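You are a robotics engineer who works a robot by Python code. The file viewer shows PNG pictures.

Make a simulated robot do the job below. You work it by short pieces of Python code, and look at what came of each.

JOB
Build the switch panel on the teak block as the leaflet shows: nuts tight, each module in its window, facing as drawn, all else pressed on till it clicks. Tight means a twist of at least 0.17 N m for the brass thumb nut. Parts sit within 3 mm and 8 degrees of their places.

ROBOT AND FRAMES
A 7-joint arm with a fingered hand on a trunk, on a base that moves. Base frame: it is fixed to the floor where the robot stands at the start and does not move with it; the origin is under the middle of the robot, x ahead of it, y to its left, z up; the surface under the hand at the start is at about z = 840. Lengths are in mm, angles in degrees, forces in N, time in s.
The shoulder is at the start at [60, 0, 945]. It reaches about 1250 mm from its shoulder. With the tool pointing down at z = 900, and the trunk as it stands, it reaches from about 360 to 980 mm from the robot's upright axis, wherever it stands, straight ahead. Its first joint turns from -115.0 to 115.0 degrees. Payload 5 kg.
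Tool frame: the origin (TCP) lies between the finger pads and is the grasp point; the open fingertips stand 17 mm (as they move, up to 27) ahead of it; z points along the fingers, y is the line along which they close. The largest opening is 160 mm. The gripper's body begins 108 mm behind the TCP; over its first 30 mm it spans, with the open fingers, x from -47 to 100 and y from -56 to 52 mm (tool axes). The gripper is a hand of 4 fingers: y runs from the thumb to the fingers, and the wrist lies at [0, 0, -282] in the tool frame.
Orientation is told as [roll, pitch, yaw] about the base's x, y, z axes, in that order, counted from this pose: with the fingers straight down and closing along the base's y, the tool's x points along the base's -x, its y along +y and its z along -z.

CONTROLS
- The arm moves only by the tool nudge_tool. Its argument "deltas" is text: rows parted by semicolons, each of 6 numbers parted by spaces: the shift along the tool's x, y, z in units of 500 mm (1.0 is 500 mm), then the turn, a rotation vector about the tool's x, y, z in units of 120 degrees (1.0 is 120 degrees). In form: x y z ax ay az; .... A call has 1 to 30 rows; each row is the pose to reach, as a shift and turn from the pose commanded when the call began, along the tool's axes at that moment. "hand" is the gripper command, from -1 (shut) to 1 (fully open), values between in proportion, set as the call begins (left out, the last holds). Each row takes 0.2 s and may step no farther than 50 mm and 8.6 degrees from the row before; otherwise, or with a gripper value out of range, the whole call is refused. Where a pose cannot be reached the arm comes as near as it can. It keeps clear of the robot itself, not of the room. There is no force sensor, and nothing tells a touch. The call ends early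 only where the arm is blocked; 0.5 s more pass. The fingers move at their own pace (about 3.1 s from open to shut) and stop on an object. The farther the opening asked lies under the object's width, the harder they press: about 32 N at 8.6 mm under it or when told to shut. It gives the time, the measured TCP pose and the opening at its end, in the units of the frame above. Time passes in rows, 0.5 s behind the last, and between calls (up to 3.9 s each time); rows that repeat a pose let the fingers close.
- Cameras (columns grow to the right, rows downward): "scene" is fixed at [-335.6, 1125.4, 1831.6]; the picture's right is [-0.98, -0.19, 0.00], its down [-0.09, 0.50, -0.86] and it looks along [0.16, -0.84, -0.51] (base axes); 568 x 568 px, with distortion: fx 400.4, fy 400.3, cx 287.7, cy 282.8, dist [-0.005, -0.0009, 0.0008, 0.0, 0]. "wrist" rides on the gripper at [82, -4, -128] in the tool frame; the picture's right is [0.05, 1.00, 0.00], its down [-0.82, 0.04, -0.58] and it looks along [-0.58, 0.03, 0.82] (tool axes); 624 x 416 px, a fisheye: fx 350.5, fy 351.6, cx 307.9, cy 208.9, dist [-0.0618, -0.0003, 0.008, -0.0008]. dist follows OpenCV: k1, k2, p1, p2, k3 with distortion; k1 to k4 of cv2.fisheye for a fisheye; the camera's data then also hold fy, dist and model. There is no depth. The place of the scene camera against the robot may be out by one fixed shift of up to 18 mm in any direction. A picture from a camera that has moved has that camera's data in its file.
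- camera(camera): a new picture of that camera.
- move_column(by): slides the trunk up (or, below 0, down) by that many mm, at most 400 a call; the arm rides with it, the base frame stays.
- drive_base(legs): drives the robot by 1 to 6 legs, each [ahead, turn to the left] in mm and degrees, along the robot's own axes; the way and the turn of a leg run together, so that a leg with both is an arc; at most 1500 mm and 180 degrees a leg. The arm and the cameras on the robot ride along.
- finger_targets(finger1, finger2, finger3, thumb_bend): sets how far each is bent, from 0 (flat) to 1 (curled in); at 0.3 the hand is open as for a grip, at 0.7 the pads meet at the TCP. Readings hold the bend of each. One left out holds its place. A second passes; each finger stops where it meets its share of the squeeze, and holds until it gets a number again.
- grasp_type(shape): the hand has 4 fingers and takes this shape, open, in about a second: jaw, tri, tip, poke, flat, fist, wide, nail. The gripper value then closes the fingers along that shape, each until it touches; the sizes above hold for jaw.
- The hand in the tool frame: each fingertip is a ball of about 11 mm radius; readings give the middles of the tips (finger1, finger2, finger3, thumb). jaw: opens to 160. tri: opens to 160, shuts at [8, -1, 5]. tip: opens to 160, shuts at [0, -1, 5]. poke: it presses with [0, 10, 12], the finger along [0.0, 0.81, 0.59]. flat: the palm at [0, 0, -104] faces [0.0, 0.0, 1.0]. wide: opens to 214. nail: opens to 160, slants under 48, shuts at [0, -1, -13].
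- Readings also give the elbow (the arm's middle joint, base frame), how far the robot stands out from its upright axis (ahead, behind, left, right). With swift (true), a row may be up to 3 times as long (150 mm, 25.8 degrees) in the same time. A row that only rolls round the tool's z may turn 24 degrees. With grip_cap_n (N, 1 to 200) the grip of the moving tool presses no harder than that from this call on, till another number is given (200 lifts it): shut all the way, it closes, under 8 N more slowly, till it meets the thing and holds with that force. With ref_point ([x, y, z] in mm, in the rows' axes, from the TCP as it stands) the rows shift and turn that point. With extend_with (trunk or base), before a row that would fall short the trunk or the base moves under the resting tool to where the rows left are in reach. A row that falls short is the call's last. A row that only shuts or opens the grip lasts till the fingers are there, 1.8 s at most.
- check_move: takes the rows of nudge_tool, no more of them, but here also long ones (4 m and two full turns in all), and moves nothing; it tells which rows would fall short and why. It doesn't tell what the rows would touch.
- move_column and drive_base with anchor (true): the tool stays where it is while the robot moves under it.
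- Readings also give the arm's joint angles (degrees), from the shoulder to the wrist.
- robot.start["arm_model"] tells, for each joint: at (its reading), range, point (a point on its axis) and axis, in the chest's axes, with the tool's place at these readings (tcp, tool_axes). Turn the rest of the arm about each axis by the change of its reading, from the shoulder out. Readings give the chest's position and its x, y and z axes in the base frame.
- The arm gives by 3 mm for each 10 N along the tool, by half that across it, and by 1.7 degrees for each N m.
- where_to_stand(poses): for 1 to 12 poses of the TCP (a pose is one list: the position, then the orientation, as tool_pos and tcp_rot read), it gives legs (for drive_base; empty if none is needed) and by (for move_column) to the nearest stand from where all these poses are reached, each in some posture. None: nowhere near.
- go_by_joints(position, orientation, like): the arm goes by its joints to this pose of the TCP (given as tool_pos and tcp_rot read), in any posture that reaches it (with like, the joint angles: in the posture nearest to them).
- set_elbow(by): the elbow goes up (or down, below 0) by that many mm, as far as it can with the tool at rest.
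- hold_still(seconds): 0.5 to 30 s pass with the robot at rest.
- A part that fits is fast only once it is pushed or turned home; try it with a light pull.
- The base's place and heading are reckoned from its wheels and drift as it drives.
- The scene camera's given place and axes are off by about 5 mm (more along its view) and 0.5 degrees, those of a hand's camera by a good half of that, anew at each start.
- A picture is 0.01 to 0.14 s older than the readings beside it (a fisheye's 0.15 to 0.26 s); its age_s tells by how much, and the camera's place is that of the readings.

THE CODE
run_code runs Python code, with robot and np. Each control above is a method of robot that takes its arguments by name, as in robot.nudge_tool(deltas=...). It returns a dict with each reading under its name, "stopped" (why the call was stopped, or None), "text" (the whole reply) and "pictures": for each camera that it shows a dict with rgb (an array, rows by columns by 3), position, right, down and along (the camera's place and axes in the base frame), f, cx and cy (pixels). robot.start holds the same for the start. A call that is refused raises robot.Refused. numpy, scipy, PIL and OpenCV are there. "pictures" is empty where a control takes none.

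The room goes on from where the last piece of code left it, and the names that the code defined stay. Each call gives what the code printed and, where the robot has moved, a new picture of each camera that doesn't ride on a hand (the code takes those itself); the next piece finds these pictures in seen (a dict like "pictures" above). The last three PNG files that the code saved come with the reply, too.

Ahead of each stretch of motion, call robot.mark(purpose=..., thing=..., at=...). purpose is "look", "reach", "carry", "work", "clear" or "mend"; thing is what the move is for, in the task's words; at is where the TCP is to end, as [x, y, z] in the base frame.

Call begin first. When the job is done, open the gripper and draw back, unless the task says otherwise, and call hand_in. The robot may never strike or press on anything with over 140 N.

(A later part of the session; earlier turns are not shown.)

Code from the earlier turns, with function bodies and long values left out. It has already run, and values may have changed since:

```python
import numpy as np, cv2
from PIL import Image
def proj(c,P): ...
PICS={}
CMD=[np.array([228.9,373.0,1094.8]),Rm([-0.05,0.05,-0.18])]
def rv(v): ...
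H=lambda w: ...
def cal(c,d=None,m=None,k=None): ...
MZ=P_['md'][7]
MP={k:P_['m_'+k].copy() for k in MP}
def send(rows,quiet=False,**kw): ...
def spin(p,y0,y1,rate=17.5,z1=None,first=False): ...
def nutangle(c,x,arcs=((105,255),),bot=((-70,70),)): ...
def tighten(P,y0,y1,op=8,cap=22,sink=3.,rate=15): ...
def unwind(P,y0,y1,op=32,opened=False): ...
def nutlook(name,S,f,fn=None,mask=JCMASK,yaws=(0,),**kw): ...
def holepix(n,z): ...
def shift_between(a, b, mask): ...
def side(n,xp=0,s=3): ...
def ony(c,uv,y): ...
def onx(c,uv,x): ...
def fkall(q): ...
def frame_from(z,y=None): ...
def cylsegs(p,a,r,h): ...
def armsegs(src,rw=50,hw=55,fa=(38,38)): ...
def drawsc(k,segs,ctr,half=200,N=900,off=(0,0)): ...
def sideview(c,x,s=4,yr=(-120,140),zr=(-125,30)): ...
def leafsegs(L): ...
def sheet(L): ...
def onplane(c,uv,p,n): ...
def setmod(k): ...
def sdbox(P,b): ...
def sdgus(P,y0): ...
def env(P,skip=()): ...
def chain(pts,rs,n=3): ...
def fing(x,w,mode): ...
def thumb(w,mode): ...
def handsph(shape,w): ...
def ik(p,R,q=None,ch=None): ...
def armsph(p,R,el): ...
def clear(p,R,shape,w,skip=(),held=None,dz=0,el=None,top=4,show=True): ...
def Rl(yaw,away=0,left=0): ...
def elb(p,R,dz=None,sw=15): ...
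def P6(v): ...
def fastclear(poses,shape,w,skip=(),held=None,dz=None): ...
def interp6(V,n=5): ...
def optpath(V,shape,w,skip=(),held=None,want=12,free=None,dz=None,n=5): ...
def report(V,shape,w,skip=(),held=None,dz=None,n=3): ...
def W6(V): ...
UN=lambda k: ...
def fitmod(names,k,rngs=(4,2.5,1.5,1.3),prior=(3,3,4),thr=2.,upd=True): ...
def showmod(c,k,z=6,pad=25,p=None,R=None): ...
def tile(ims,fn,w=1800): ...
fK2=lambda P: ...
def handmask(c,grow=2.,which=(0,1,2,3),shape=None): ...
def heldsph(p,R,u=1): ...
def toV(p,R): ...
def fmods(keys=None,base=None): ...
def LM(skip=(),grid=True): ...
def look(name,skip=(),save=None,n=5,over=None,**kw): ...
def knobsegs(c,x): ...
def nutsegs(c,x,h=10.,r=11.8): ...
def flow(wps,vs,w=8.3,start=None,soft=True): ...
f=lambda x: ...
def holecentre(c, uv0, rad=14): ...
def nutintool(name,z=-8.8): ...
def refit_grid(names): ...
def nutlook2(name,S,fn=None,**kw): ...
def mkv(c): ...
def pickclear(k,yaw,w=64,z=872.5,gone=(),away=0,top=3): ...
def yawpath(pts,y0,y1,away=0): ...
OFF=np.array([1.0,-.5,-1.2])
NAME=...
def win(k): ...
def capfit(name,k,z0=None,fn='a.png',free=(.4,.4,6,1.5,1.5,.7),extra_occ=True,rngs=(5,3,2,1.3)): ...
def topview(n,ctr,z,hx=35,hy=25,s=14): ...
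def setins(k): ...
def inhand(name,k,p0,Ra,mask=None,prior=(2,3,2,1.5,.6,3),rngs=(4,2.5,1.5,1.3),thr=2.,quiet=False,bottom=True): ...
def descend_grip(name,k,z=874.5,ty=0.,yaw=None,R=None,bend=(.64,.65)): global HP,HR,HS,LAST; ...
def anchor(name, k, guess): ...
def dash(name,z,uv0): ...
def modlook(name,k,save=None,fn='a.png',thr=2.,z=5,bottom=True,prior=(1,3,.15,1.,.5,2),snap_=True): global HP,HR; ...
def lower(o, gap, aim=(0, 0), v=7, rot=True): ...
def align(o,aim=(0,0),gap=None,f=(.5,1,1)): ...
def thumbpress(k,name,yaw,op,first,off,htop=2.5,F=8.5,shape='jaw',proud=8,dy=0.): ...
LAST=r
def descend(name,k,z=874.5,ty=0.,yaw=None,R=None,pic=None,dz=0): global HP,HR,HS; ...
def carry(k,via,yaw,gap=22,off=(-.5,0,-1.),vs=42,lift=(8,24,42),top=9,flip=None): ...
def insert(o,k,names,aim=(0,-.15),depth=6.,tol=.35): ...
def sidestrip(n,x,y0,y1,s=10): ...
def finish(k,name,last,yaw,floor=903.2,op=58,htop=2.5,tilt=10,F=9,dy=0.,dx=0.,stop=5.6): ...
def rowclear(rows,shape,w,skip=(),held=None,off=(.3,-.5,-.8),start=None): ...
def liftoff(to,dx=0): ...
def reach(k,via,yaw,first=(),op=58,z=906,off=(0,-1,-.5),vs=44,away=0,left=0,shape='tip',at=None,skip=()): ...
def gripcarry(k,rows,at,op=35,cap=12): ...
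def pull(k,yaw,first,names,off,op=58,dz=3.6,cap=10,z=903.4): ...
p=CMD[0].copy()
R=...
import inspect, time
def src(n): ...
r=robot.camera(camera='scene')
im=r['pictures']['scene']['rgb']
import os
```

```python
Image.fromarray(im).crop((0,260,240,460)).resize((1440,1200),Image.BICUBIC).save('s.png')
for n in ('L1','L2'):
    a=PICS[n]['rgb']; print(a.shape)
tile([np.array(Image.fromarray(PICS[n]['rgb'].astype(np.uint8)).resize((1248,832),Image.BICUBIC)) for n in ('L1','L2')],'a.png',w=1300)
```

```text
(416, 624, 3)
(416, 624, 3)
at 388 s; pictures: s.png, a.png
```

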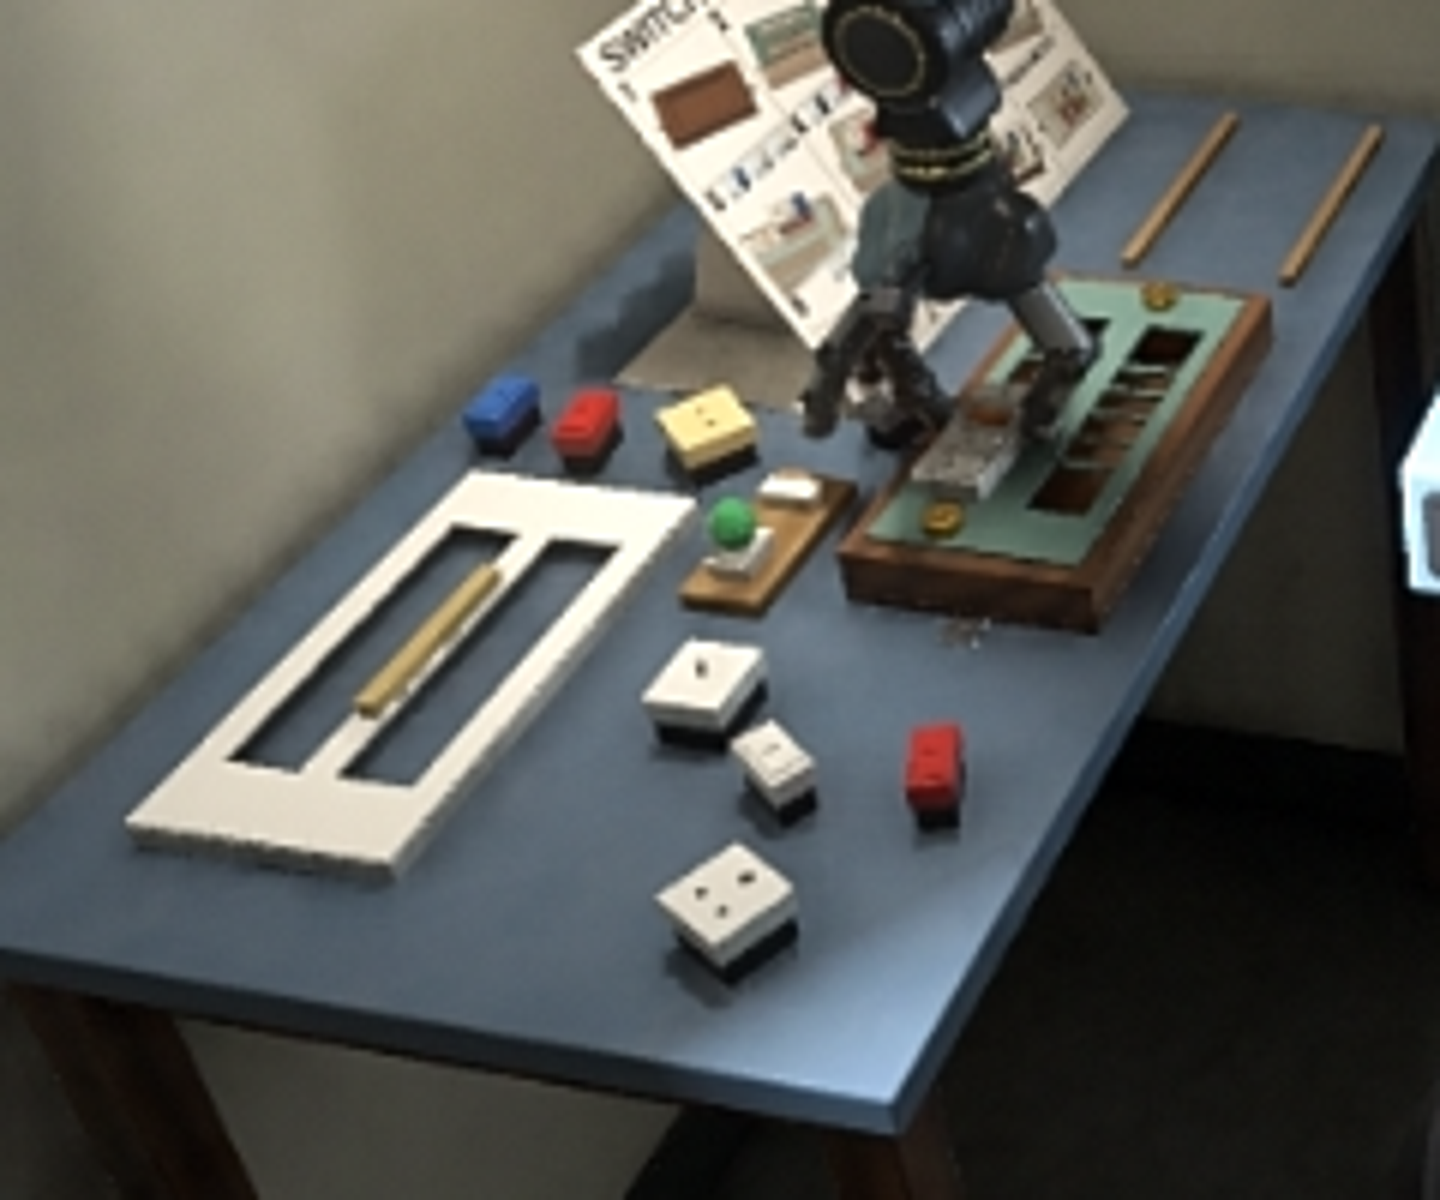

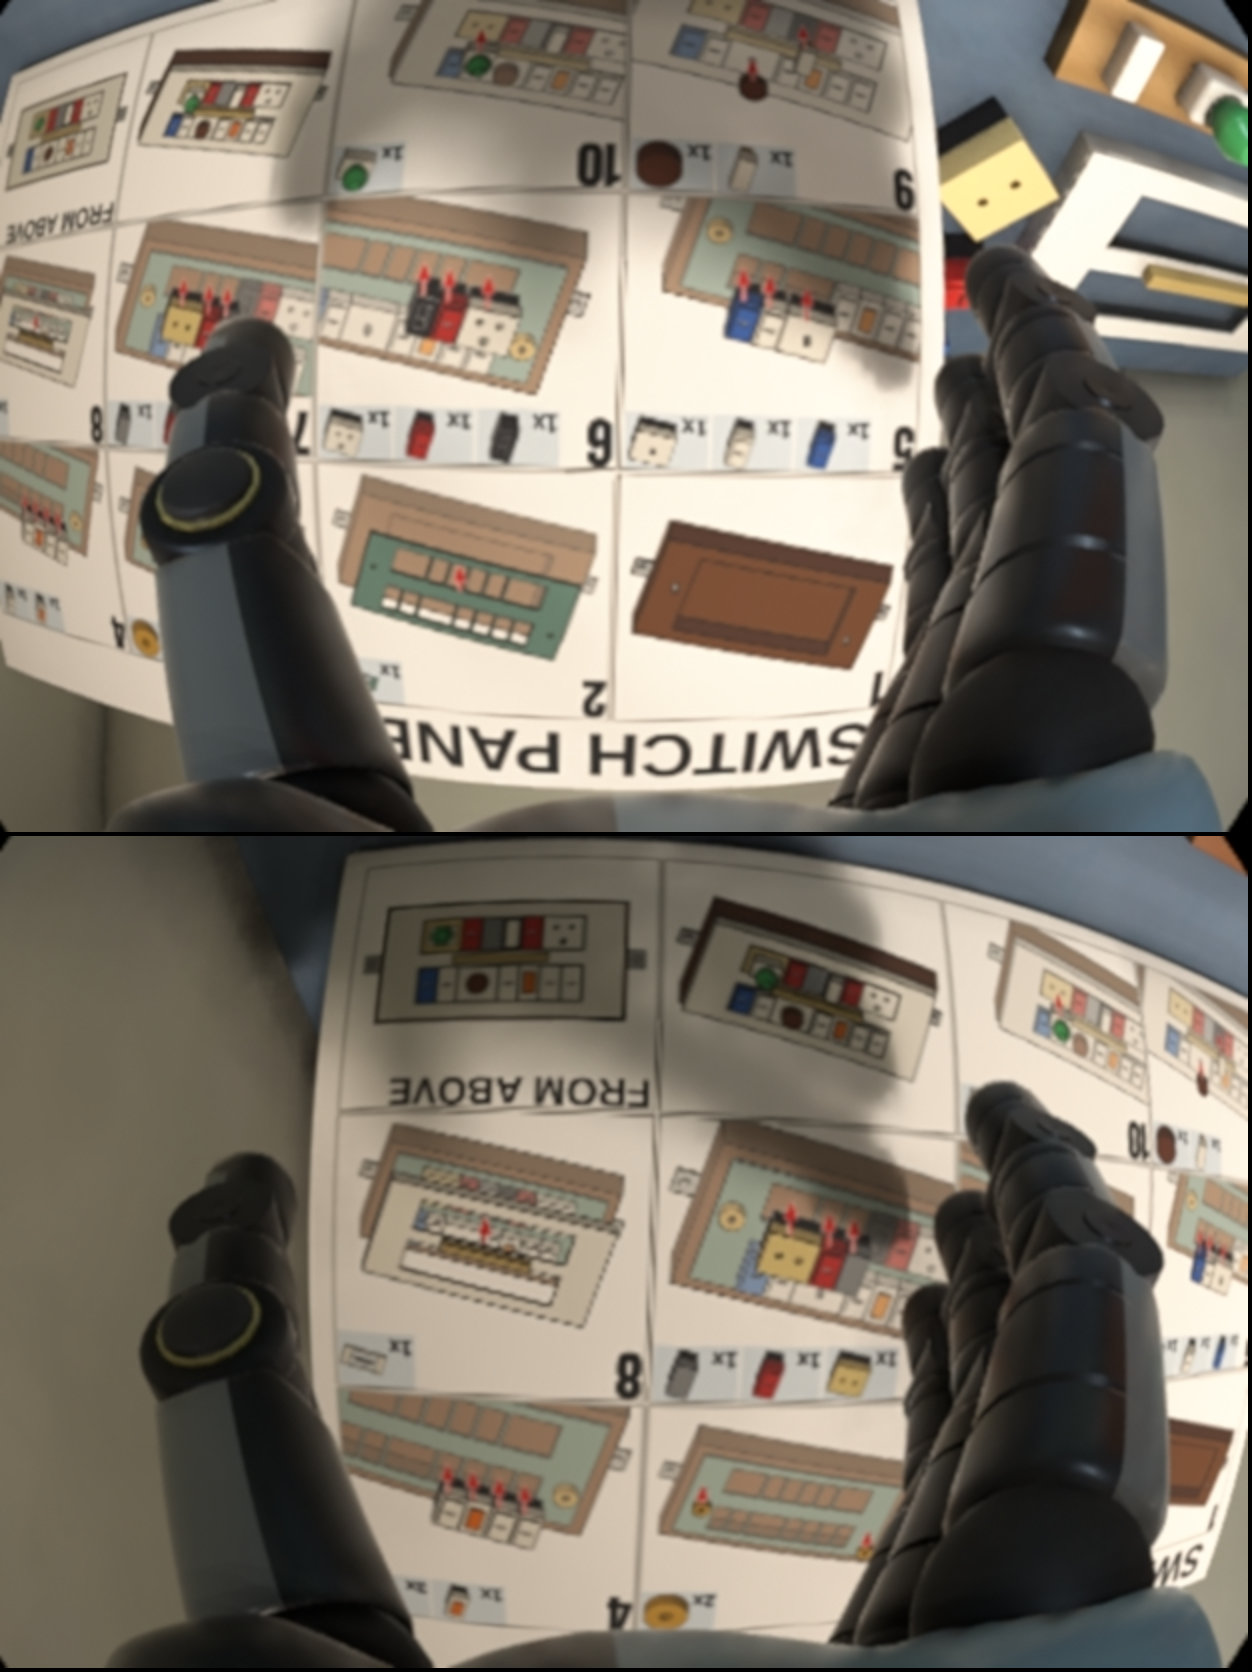

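```python
def presspose(k,yaw,tilt,op=58,htop=2.5,dx=0,dy=0):
    pw,Rw=win(k); Rp=Rl(yaw)@rv([-tilt,0,0])
    if (Rp@[0,1,0])[2]<0: Rp=Rl(yaw)@rv([tilt,0,0])
    th=np.array([0,-(op/2+12.5),4]); return pw+[dx,dy,htop+16.1]-Rp@th,Rp
for k,dx,ht in(('dim',-14,0),('wh2',0,2.5),('blue',0,2.5)):
    pw,Rw=win(k); print(k,pw)
    for yaw in(-90,90):
        clear(np.r_[pw[:2],903],Rl(yaw),'tip',58,skip=('block',),el=elb(np.r_[pw[:2],903],Rl(yaw)),top=3)
        for t in(10,16,22):
            q,Rp=presspose(k,yaw,t,dx=dx,htop=ht); clear(q-[0,0,3],Rp,'tip',58,skip=('block',),el=elb(q,Rp),top=3)
ims=[topview(n,np.r_[MP['dim'][:2],0],MZ,hx=40,hy=40,s=7) for n in PICS if 'true' in PICS[n] and 0<proj(cal(PICS[n]),np.r_[MP['dim'][:2],MZ])[0][0]<624 and 0<proj(cal(PICS[n]),np.r_[MP['dim'][:2],MZ])[0][1]<416 and np.linalg.norm(PICS[n]['position']-np.r_[MP['dim'][:2],MZ])<260]
print(len(ims)); tile(ims[:9],'a.png',w=1750)
```

```text
dim [355.54 -58.49 897.44]
[356. -58. 903.] [  0.   0. -90.] f2/i_wh1 19 th/i_wh1 19 f3/leaf 22 el [ 182.   72. 1594.]
[382. -58. 922.] [ 10.   0. -90.] th/i_wh1 15 f3/leaf 23 f1/leaf 28 el [ 159.   75. 1610.]
[380. -58. 926.] [ 16.   0. -90.] th/i_wh1 15 f3/leaf 36 th/i_org 39 el [ 150.   76. 1616.]
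[379. -58. 930.] [ 22.   0. -90.] th/i_wh1 15 th/i_org 39 f2/i_wh1 48 el [ 145.   76. 1618.]
[356. -58. 903.] [ 0.  0. 90.] th/i_wh1 19 f2/i_wh1 19 th/grey 26 el [ 182.   72. 1594.]
[301. -58. 922.] [10.  0. 90.] th/i_wh1 15 th/i_org 39 th/table 57 el [ 166.   75. 1605.]
[303. -58. 926.] [16.  0. 90.] th/i_wh1 15 th/i_org 39 th/table 57 el [ 180.   73. 1596.]
[305. -58. 930.] [22.  0. 90.] th/i_wh1 15 th/i_org 39 th/table 57 el [ 196.   70. 1584.]
wh2 [355.3  -96.89 897.44]
[355. -97. 903.] [  0.   0. -90.] f3/leaf 22 f3/gus1 22 f1/leaf 23 el [ 190.   48. 1592.]
[395. -97. 924.] [ 10.   0. -90.] f3/leaf 11 f3/gus1 12 f1/leaf 12 el [ 170.   52. 1606.]
[394. -97. 928.] [ 16.   0. -90.] f3/leaf 24 f3/gus1 25 f1/leaf 26 el [ 161.   52. 1612.]
[392. -97. 932.] [ 22.   0. -90.] f3/leaf 38 f3/gus1 39 f1/leaf 40 el [ 156.   51. 1616.]
[355. -97. 903.] [ 0.  0. 90.] f2/nutR 40 th/grey 43 f2/table 46 el [ 190.   48. 1592.]
[315. -97. 924.] [10.  0. 90.] th/nutR 52 th/i_wh1 52 f2/nutR 53 el [ 177.   51. 1601.]
[317. -97. 928.] [16.  0. 90.] th/nutR 52 th/i_wh1 52 f2/nutR 57 el [ 190.   49. 1592.]
[318. -97. 932.] [22.  0. 90.] th/nutR 52 th/i_wh1 52 th/table 60 el [ 206.   47. 1579.]
blue [ 355.15 -122.49  897.44]
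[ 355. -122.  903.] [  0.   0. -90.] th/nutR 13 f3/leaf 21 f1/leaf 22 el [ 194.   31. 1591.]
[ 395. -122.  924.] [ 10.   0. -90.] f3/leaf 11 f1/leaf 12 f3/gus1 17 el [ 174.   35. 1605.]
[ 394. -122.  928.] [ 16.   0. -90.] f3/leaf 24 f1/leaf 25 f3/gus1 29 el [ 166.   35. 1611.]
[ 392. -122.  932.] [ 22.   0. -90.] th/nutR 34 f3/leaf 38 f1/leaf 39 el [ 161.   33. 1614.]
[ 355. -122.  903.] [ 0.  0. 90.] f2/nutR 14 f2/table 46 th/table 46 el [ 194.   31. 1591.]
[ 315. -122.  924.] [10.  0. 90.] th/nutR 35 f2/nutR 36 th/table 60 el [ 181.   35. 1600.]
[ 316. -122.  928.] [16.  0. 90.] th/nutR 34 f2/nutR 41 th/table 60 el [ 195.   34. 1590.]
[ 318. -122.  932.] [22.  0. 90.] th/nutR 34 f2/nutR 46 th/table 60 el [ 210.   31. 1578.]
23
at 388 s; pictures: a.png
```

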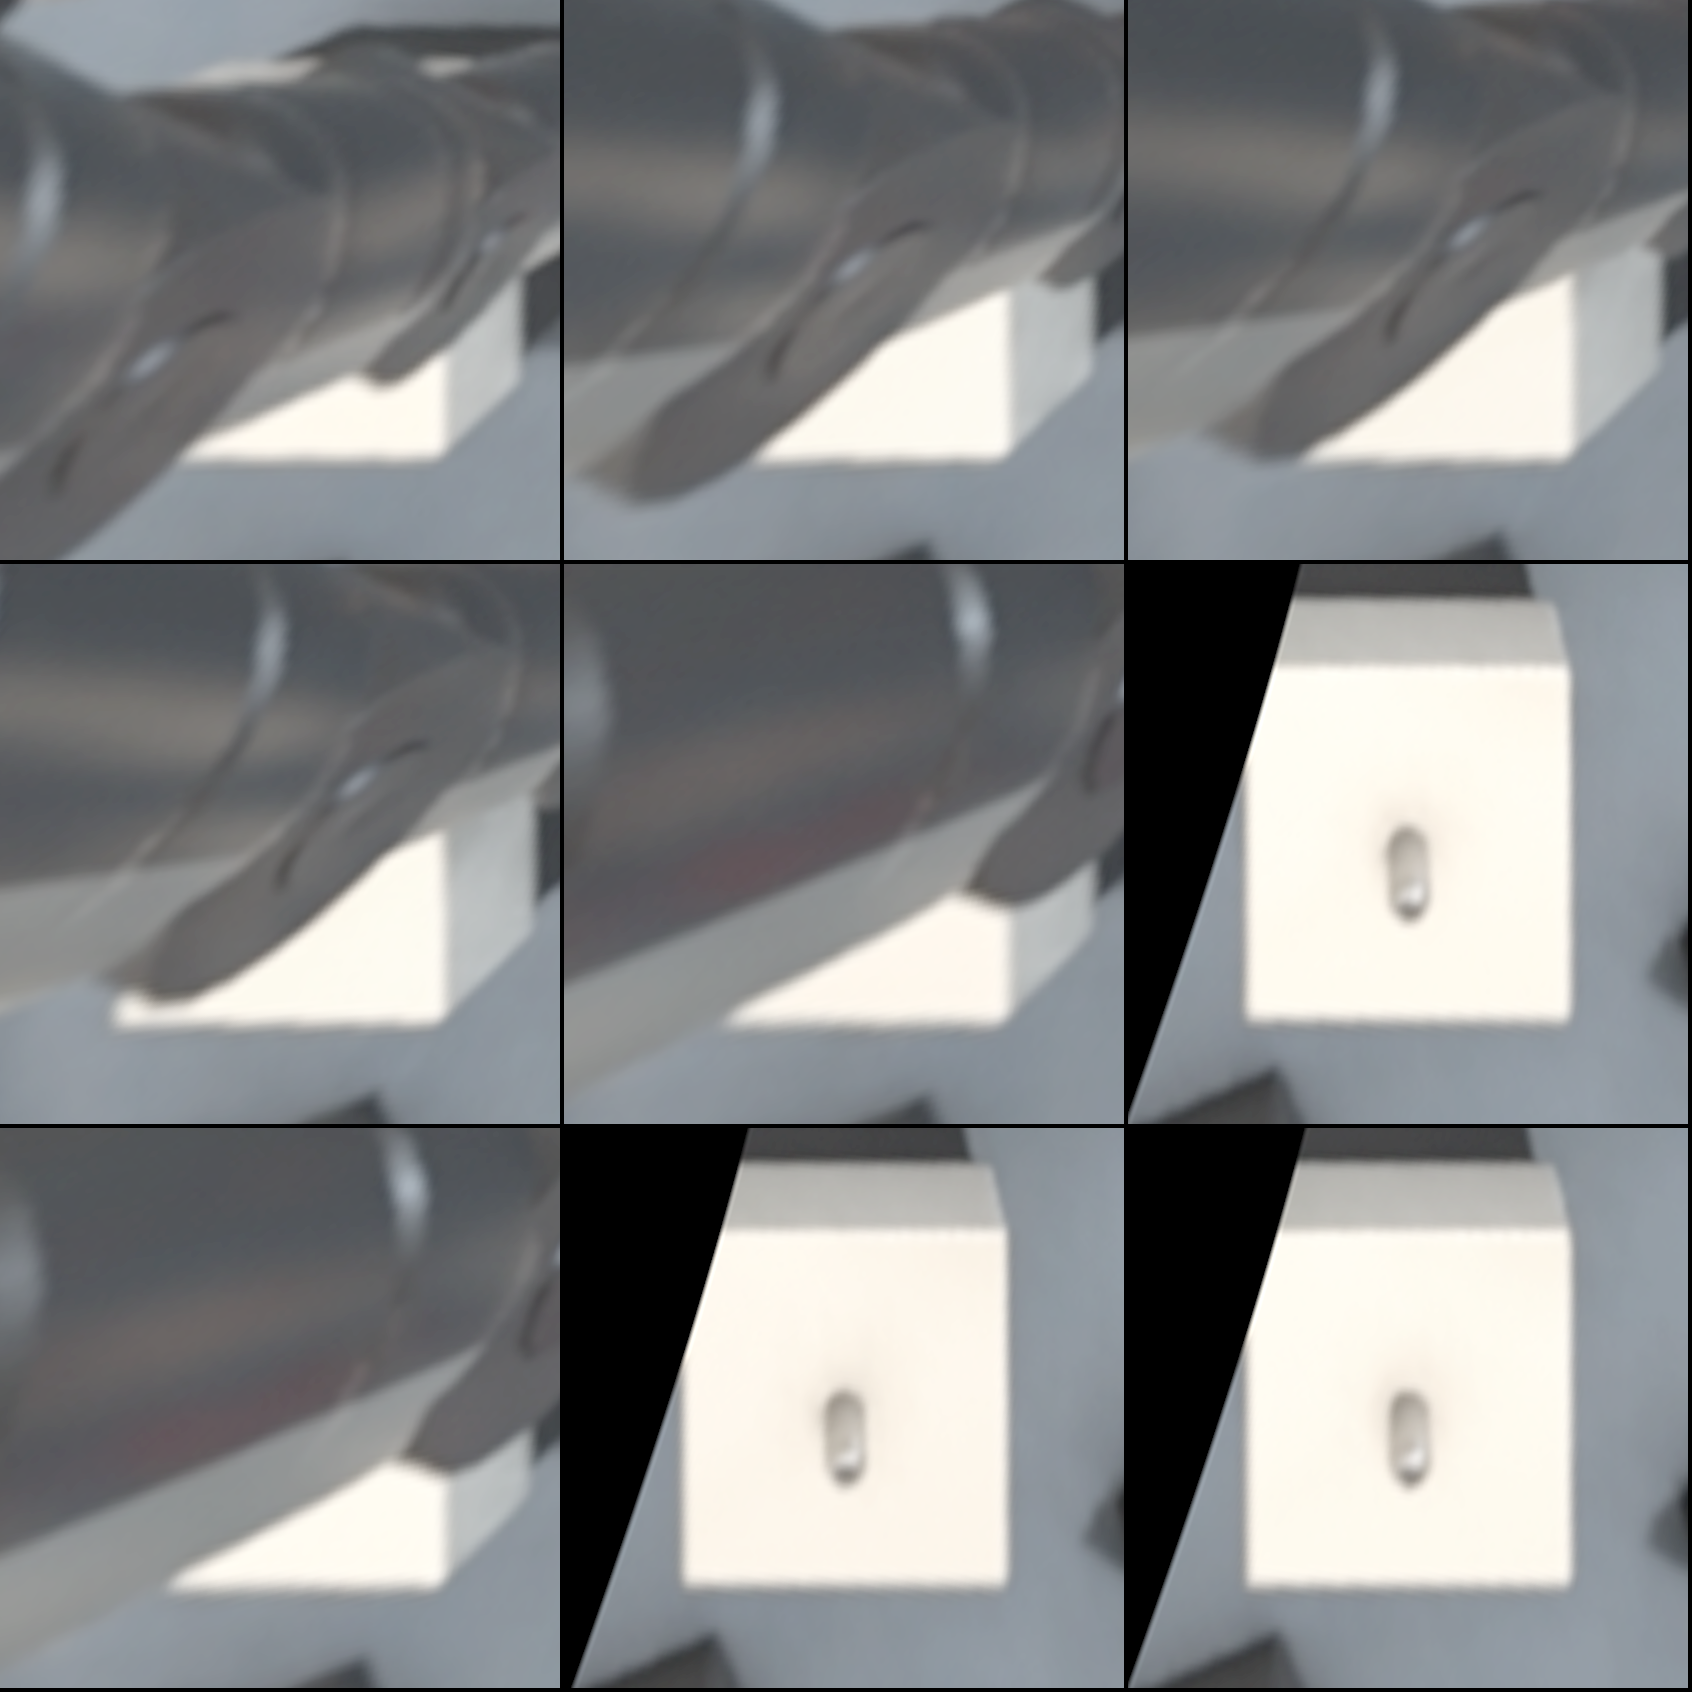

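```python
p=CMD[0].copy(); R=CMD[1].copy()
first=[(p-[0,0,2],R),(p-[0,0,1],R),(p+[0,1,12],R),(p+[3,14,24],R)]
r=reach('dim',[(385,110,938),(420,205,925)],-90,first=first,z=908)
c=look('d1',skip=('dim',),save='a.png'); fitmod(['d1'],'dim')
Image.fromarray(topview('d1',np.r_[MP['dim'][:2],0],MZ,hx=50,hy=50,s=8)).save('b.png')
```

```text
rows 8 least clearance 14.6 ('th', 'i_wh3') at [368.  49. 932.]
t 390.9 pos [427.6, 230.2, 907.8] rot [0.1, -0.2, -89.9] err [-0.4 -1.1 -0.7] [-0.2 -0.1  0.1] w 57.1 stop None
frames off [5.6 2.1 0.5 0.4 1.6]
vis-cmd [-0.53 -0.44 -0.64] [-0.23  0.03 -0.08] sd [0.08 0.08 0.1 ] score 626/740 0.18
true [427.46 230.89 907.86] [ -0.03  -0.23 -90.08]
n,med|r| [(163, 0.29)]
dim [427.94 230.11   0.08] [0.04 0.04 0.12]
at 391 s; pictures: scene, a.png, b.png
```

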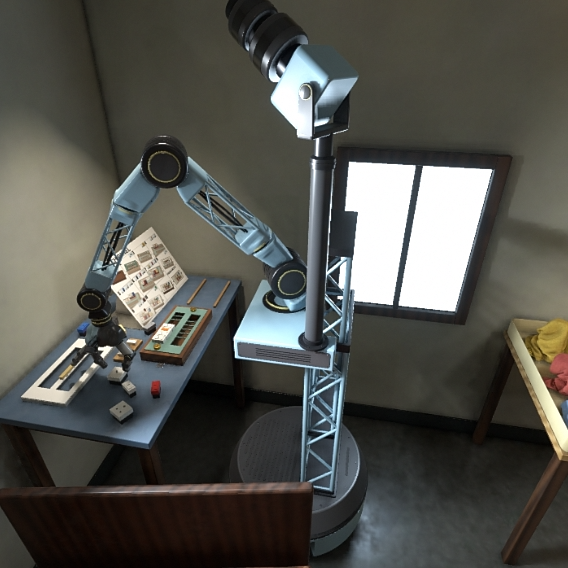

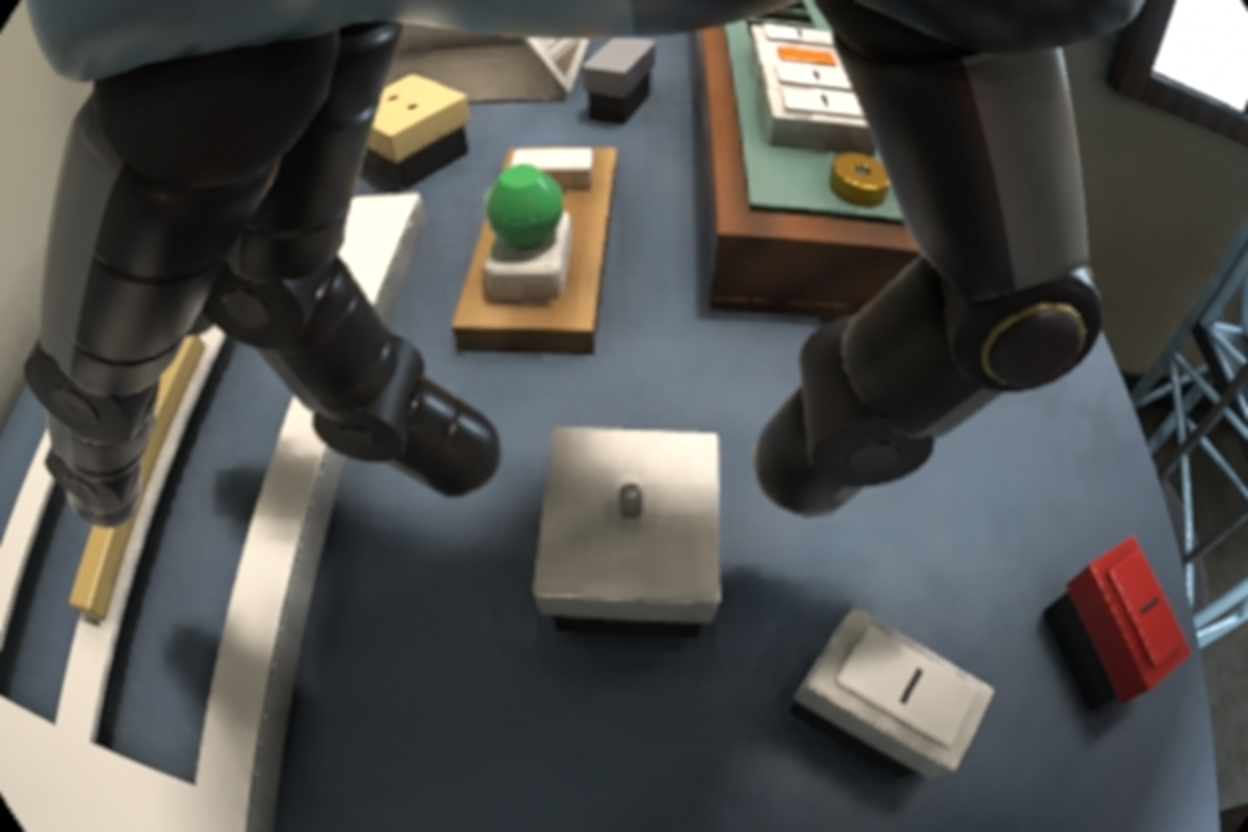

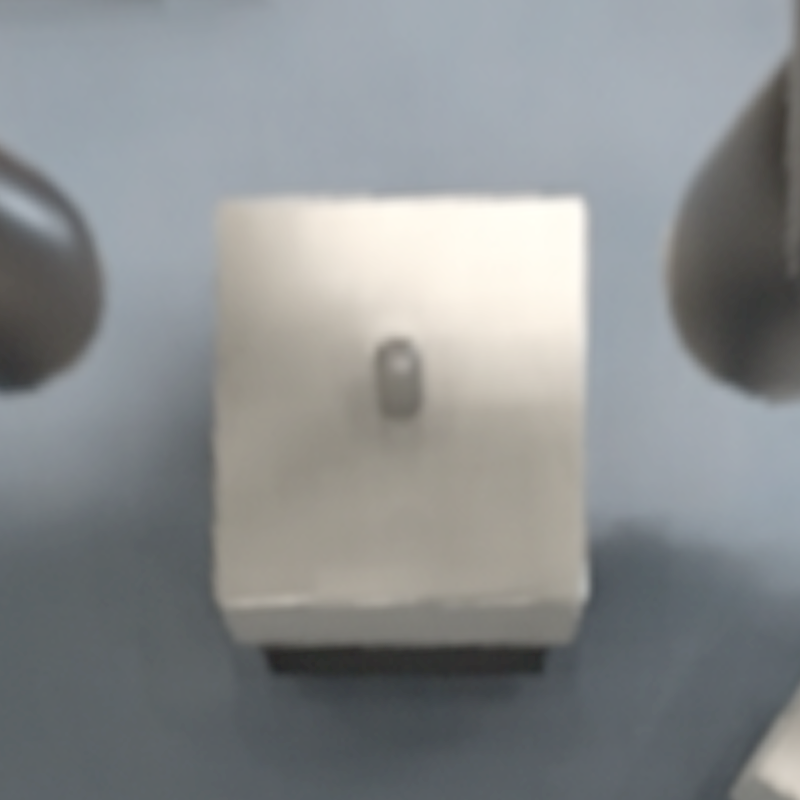

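```python
r=descend('d1','dim',z=874.8,pic='d2')
rows,cl,at=carry('dim',[(415,190,940),(385,100,951),(360,-20,951)],-90,off=(-1.2,-.3,.3),lift=(10,26,44)); print(at)
```

```text
t 392.2 pos [427.8, 230.4, 874.2] rot [0.1, -0.2, -89.9] err [-0.7 -0.1 -1.2] [-0.2 -0.1 -0.1] w 57.1 stop None
frames off [0.1 7.5 2.9 3.9 2.3]
vis-cmd [-0.68  0.47 -0.53] [-0.11  0.01 -0.22] sd [0.05 0.06 0.08] score 465/576 0.25
true [427.8  231.01 874.9 ] [ -0.01  -0.11 -90.06]
n,med|r| [(154, 0.36)]
dim [427.96 230.03   0.04] [0.03 0.04 0.1 ]
in tool before closing [-0.99  0.16  1.24]
rows 12 least clearance 5.8 ('held', 'i_wh1') at [357. -58. 939.]
[357, -57, 904]
at 392 s; pictures: scene
```

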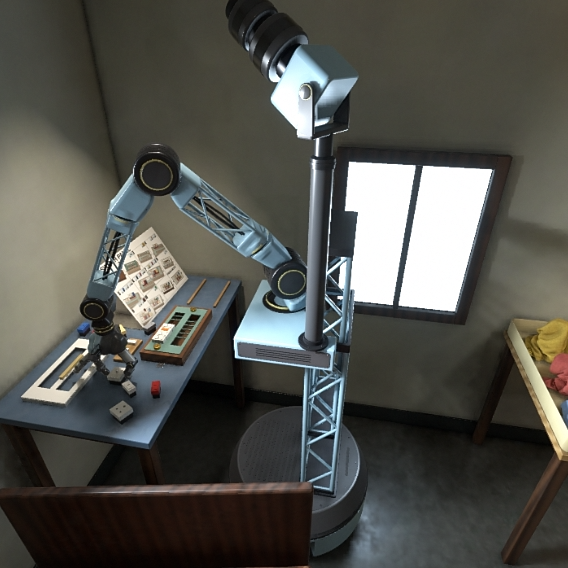

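```python
r=gripcarry('dim',rows,at)
o=modlook('d3','dim',save='b.png',prior=(1,3,.3,2.,.6,3),fn='a.png')
```

```text
t 396.3 pos [355.4, -58.7, 939.6] rot [-0.2, 0.0, -90.4] err [-1.2 -1.5 -0.2] [0.1 0.2 0. ] w 42.1 stop None
[[30.6, 96.1, 4.5], [-0.2, 30.5, 6.7], [-29.8, 95.0, 4.7], [-0.4, -33.3, 3.8]] [4.1, 25.3, -3.3, 131.7, 3.5, 23.4, -10.1]
frames off [7.5 0.8 1.6 4.9 0.7 2.1]
in hand dim [-1.71  1.22  1.16] moved [-0.72  1.06 -0.08 -0.28  1.5  -0.  ] sd [0.08 0.04 0.13 0.23 0.21 0.13] score 148/174
vis-cmd [-0.76 -0.98  1.04] [ 0.15  0.21 -0.01] sd [0.08 0.06 0.07] score 699/855 0.22
top-win [ 1.49 -1.41 42.2 ] bottom-win xy [ 1.54 -0.41] bottom over grid 22.8 angles [ 1.65 -0.08 -0.01]
at 396 s; pictures: scene, b.png, a.png
```

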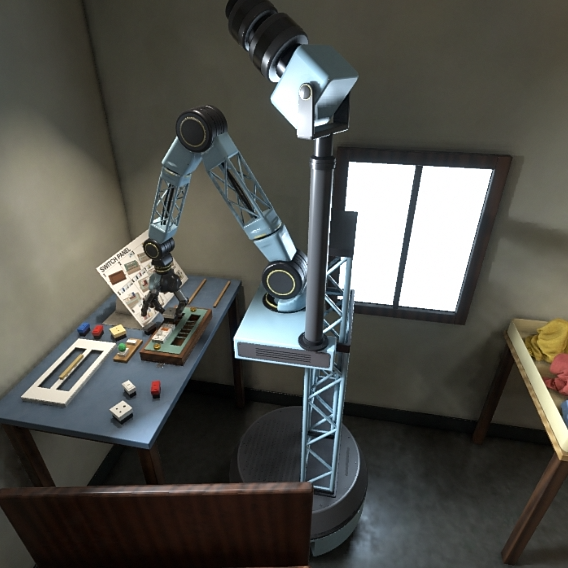

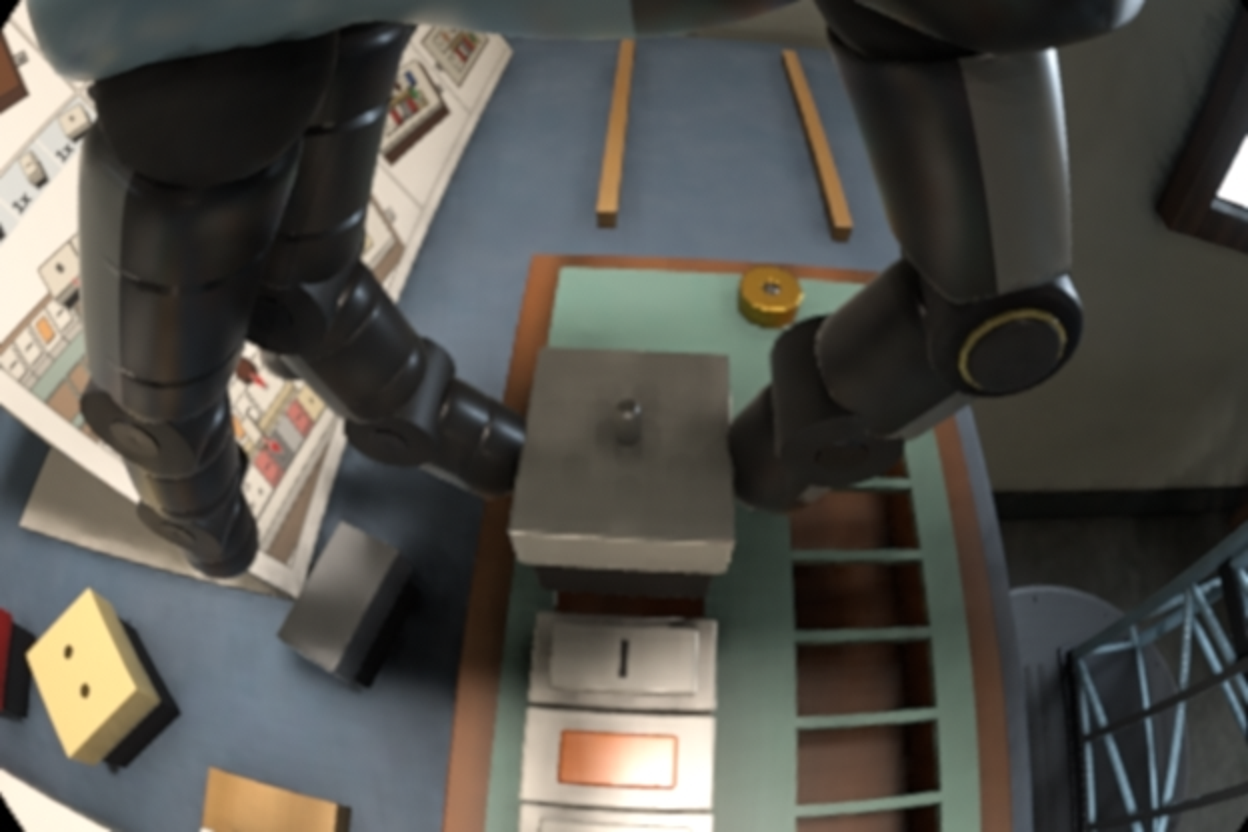

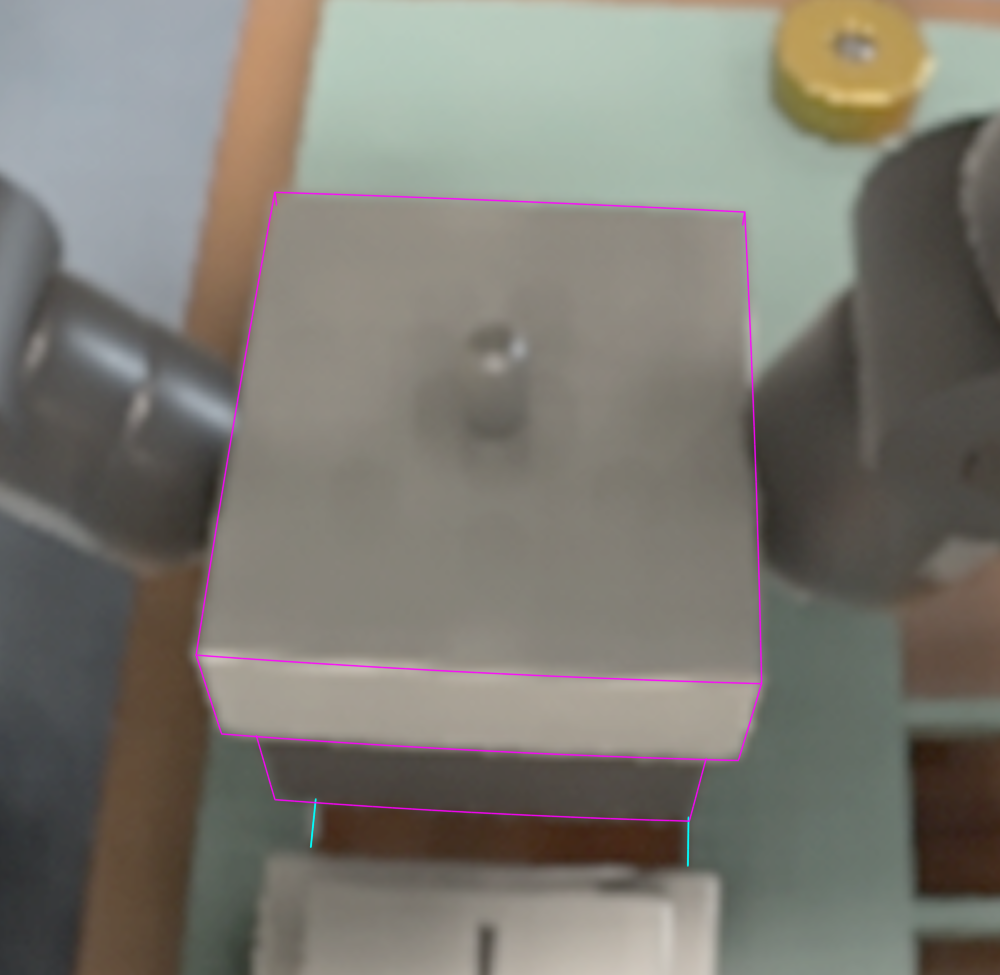

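```python
ok,o=insert(o,'dim',['d4','d5'],aim=(0,-.2))
```

```text
t 397.5 pos [354.9, -56.4, 919.0] rot [-0.2, -1.1, -90.4] err [-0.2  0.1 -0.7] [-0.2  0.1  0. ] w 42.1 stop None
frames off [3.  6.9 1.3 3.8 1.3 5.9]
in hand dim [-1.71  1.2   0.98] moved [-0.   -0.02 -0.17  0.05 -0.21 -0.04] sd [0.07 0.04 0.11 0.3  0.22 0.12] score 114/130
vis-cmd [-1.69 -0.7   0.36] [-0.09  0.06 -0.04] sd [0.06 0.05 0.06] score 687/837 0.21
top-win [-0.97 -0.43 21.69] bottom-win xy [-0.9 -0.2] bottom over grid 2.3 angles [ 0.38 -0.12  0.01]
t 398.8 pos [355.9, -57.5, 910.0] rot [-0.2, -1.1, -90.4] err [-0.1 -1.  -1.4] [-0.2  0.1  0. ] w 41.9 stop None
in hand dim [-1.55  1.08  0.83] moved [ 0.16 -0.12 -0.16 -0.45  0.33 -0.11] sd [0.1  0.05 0.18 0.36 0.3  0.14] score 102/128
vis-cmd [-0.96 -0.53 -0.31] [-0.09  0.02  0.  ] sd [0.05 0.04 0.06] score 681/830 0.21
top-win [ 0.55 -0.09 12.87] bottom-win xy [0.92 0.33] bottom over grid -6.5 angles [ 0.71 -0.62  0.17]
entered True hand went down 9.0 of 8.3 slip [ 0.16 -0.12 -0.16]
at 399 s; pictures: scene, a.png, b.png
```

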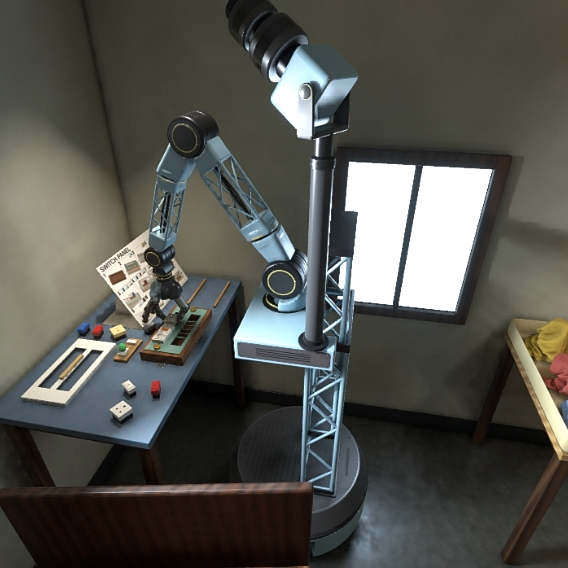

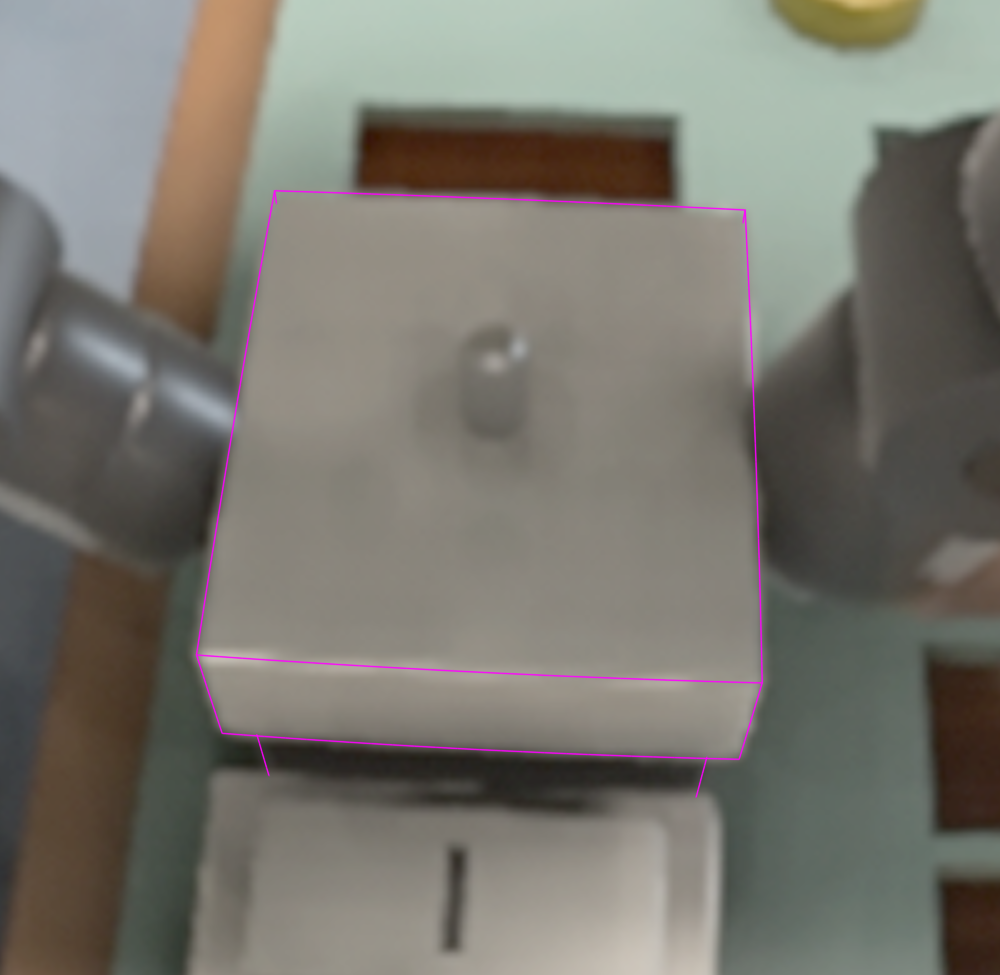

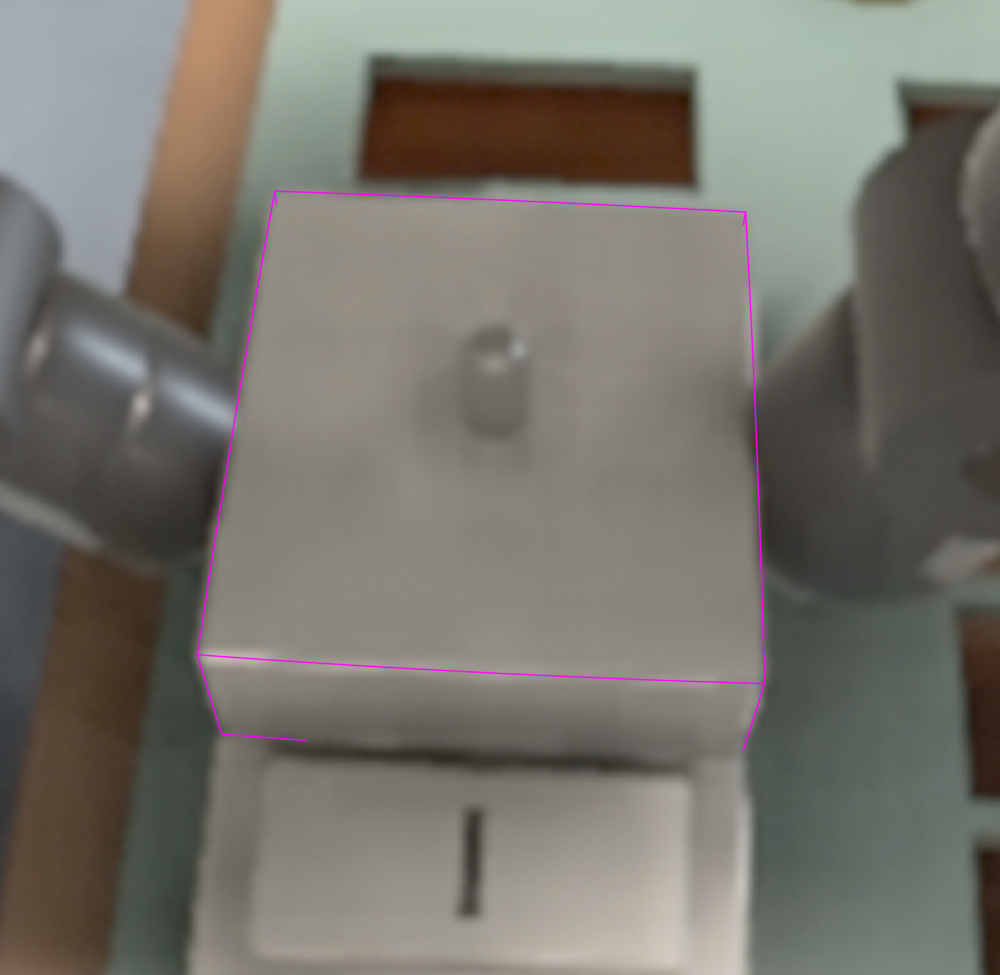

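```python
q,Rp=finish('dim','d6','d5',-90,htop=10,tilt=14,F=9.5)
Image.fromarray(PICS['d6']['rgb'].astype(np.uint8)[::-1,::-1]).resize((1248,832),Image.BICUBIC).save('a.png')
```

```text
t 399.8 pos [354.5, -57.1, 903.6] rot [-0.1, -1.1, -90.4] err [-1.5 -0.6 -0.6] [-0.2  0.   0. ] w 41.9 stop None
[395. -58. 934.] [ 14.   0. -90.] th/i_wh1 19 f3/leaf 24 f1/leaf 29 el [ 148.   77. 1616.]
t 403.9 pos [392.7, -60.2, 935.7] rot [12.3, 0.0, -89.9] err [-3.1 -2.2  7.4] [-0.   1.7  0.1] w 56.8 stop None
frames off [0.3 0.7 0.7 2.9 2.7]
vis-cmd [-3.81 -1.79  7.27] [ 0.04  1.65 -0.05] sd [0.05 0.06 0.06] score 896/1126 0.24
true [391.99 -59.75 935.54] [ 12.35   0.04 -90.05]
proud was 5.6 thumb centre - seat [-3.23 -1.22 -0.79] force ~25 N
dim cap vs seat [ 0.19 -0.01  1.3   1.61  0.45  0.2 ] sd [0.08 0.2  0.44] score 83/95
at 404 s; pictures: scene, c.png, a.png
```

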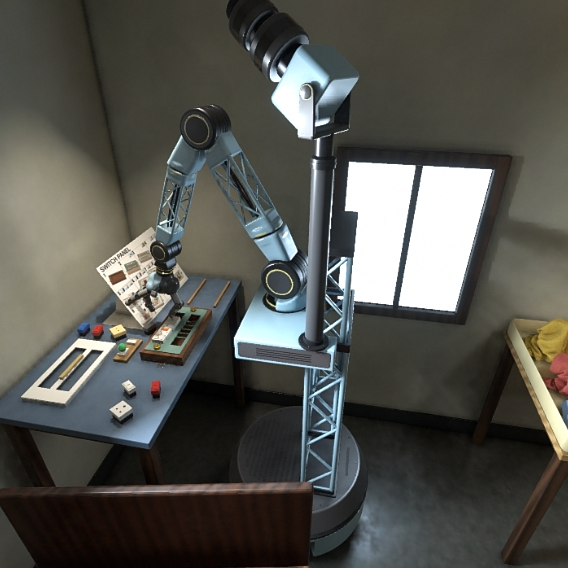

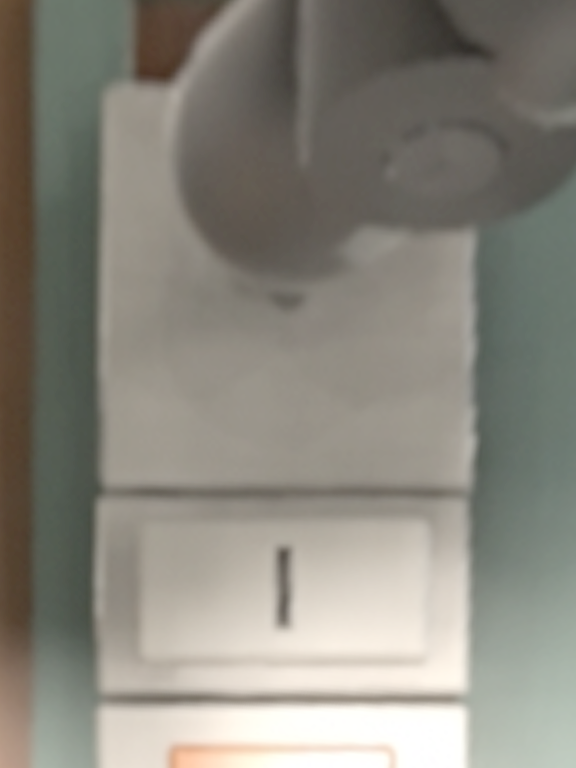

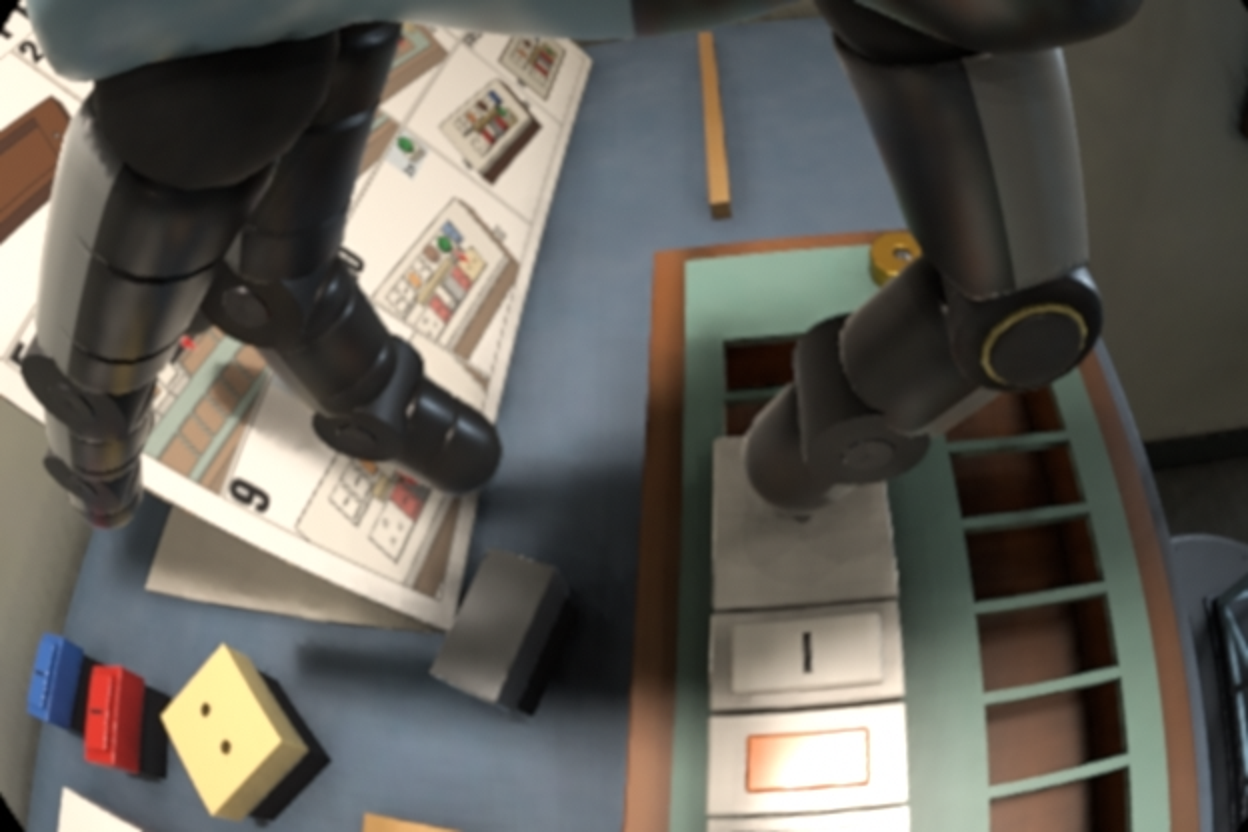

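```python
p=CMD[0].copy(); R=CMD[1].copy()
first=[(p+[0,0,6],R),(p+[0,0,13],R),(p+[-4,0,17],R)]
offd=np.array([-1.0,-.5,-.3])
g,Rg=pull('dim',-90.4,first,['d7','d8'],offd)
capfit('d7','dim',fn=None); capfit('d8','dim',fn=None)
```

```text
t 406.5 pos [355.7, -59.3, 902.9] rot [0.0, 0.1, -90.4] err [-0.3 -1.3 -0.8] [ 0.1 -0.   0. ] w 57.8 stop None
vis-cmd [-0.87 -1.02 -0.42] [-0.04 -0.04 -0.04] sd [0.05 0.04 0.05] score 702/875 0.23
true [355.17 -59.01 903.28] [  0.04  -0.04 -90.44]
t 408.5 pos [355.4, -59.7, 906.1] rot [0.0, 0.1, -90.4] err [-0.6 -1.7 -1.2] [ 0.1 -0.   0. ] w 41.7 stop None
[[30.4, 96.6, 4.1], [-0.3, 31.6, 5.9], [-29.8, 99.2, 3.0], [-0.1, -32.2, 4.3]]
frames off [3.8 1.9 0.1 2.7 6.4]
vis-cmd [-1.27 -0.75 -1.29] [-0.05 -0.1  -0.02] sd [0.05 0.04 0.05] score 688/849 0.22
true [354.77 -58.74 906.01] [  0.1   -0.05 -90.42]
hand rose 2.7 of 3.6
dim cap vs seat [ 0.03 -0.35  0.31  1.67 -0.33  0.14] sd [0.07 0.17 0.29] score 108/125
dim cap vs seat [0.23 0.31 3.78 0.35 0.5  0.13] sd [0.09 0.2  0.35] score 82/100
at 409 s; pictures: scene, d8.png
```

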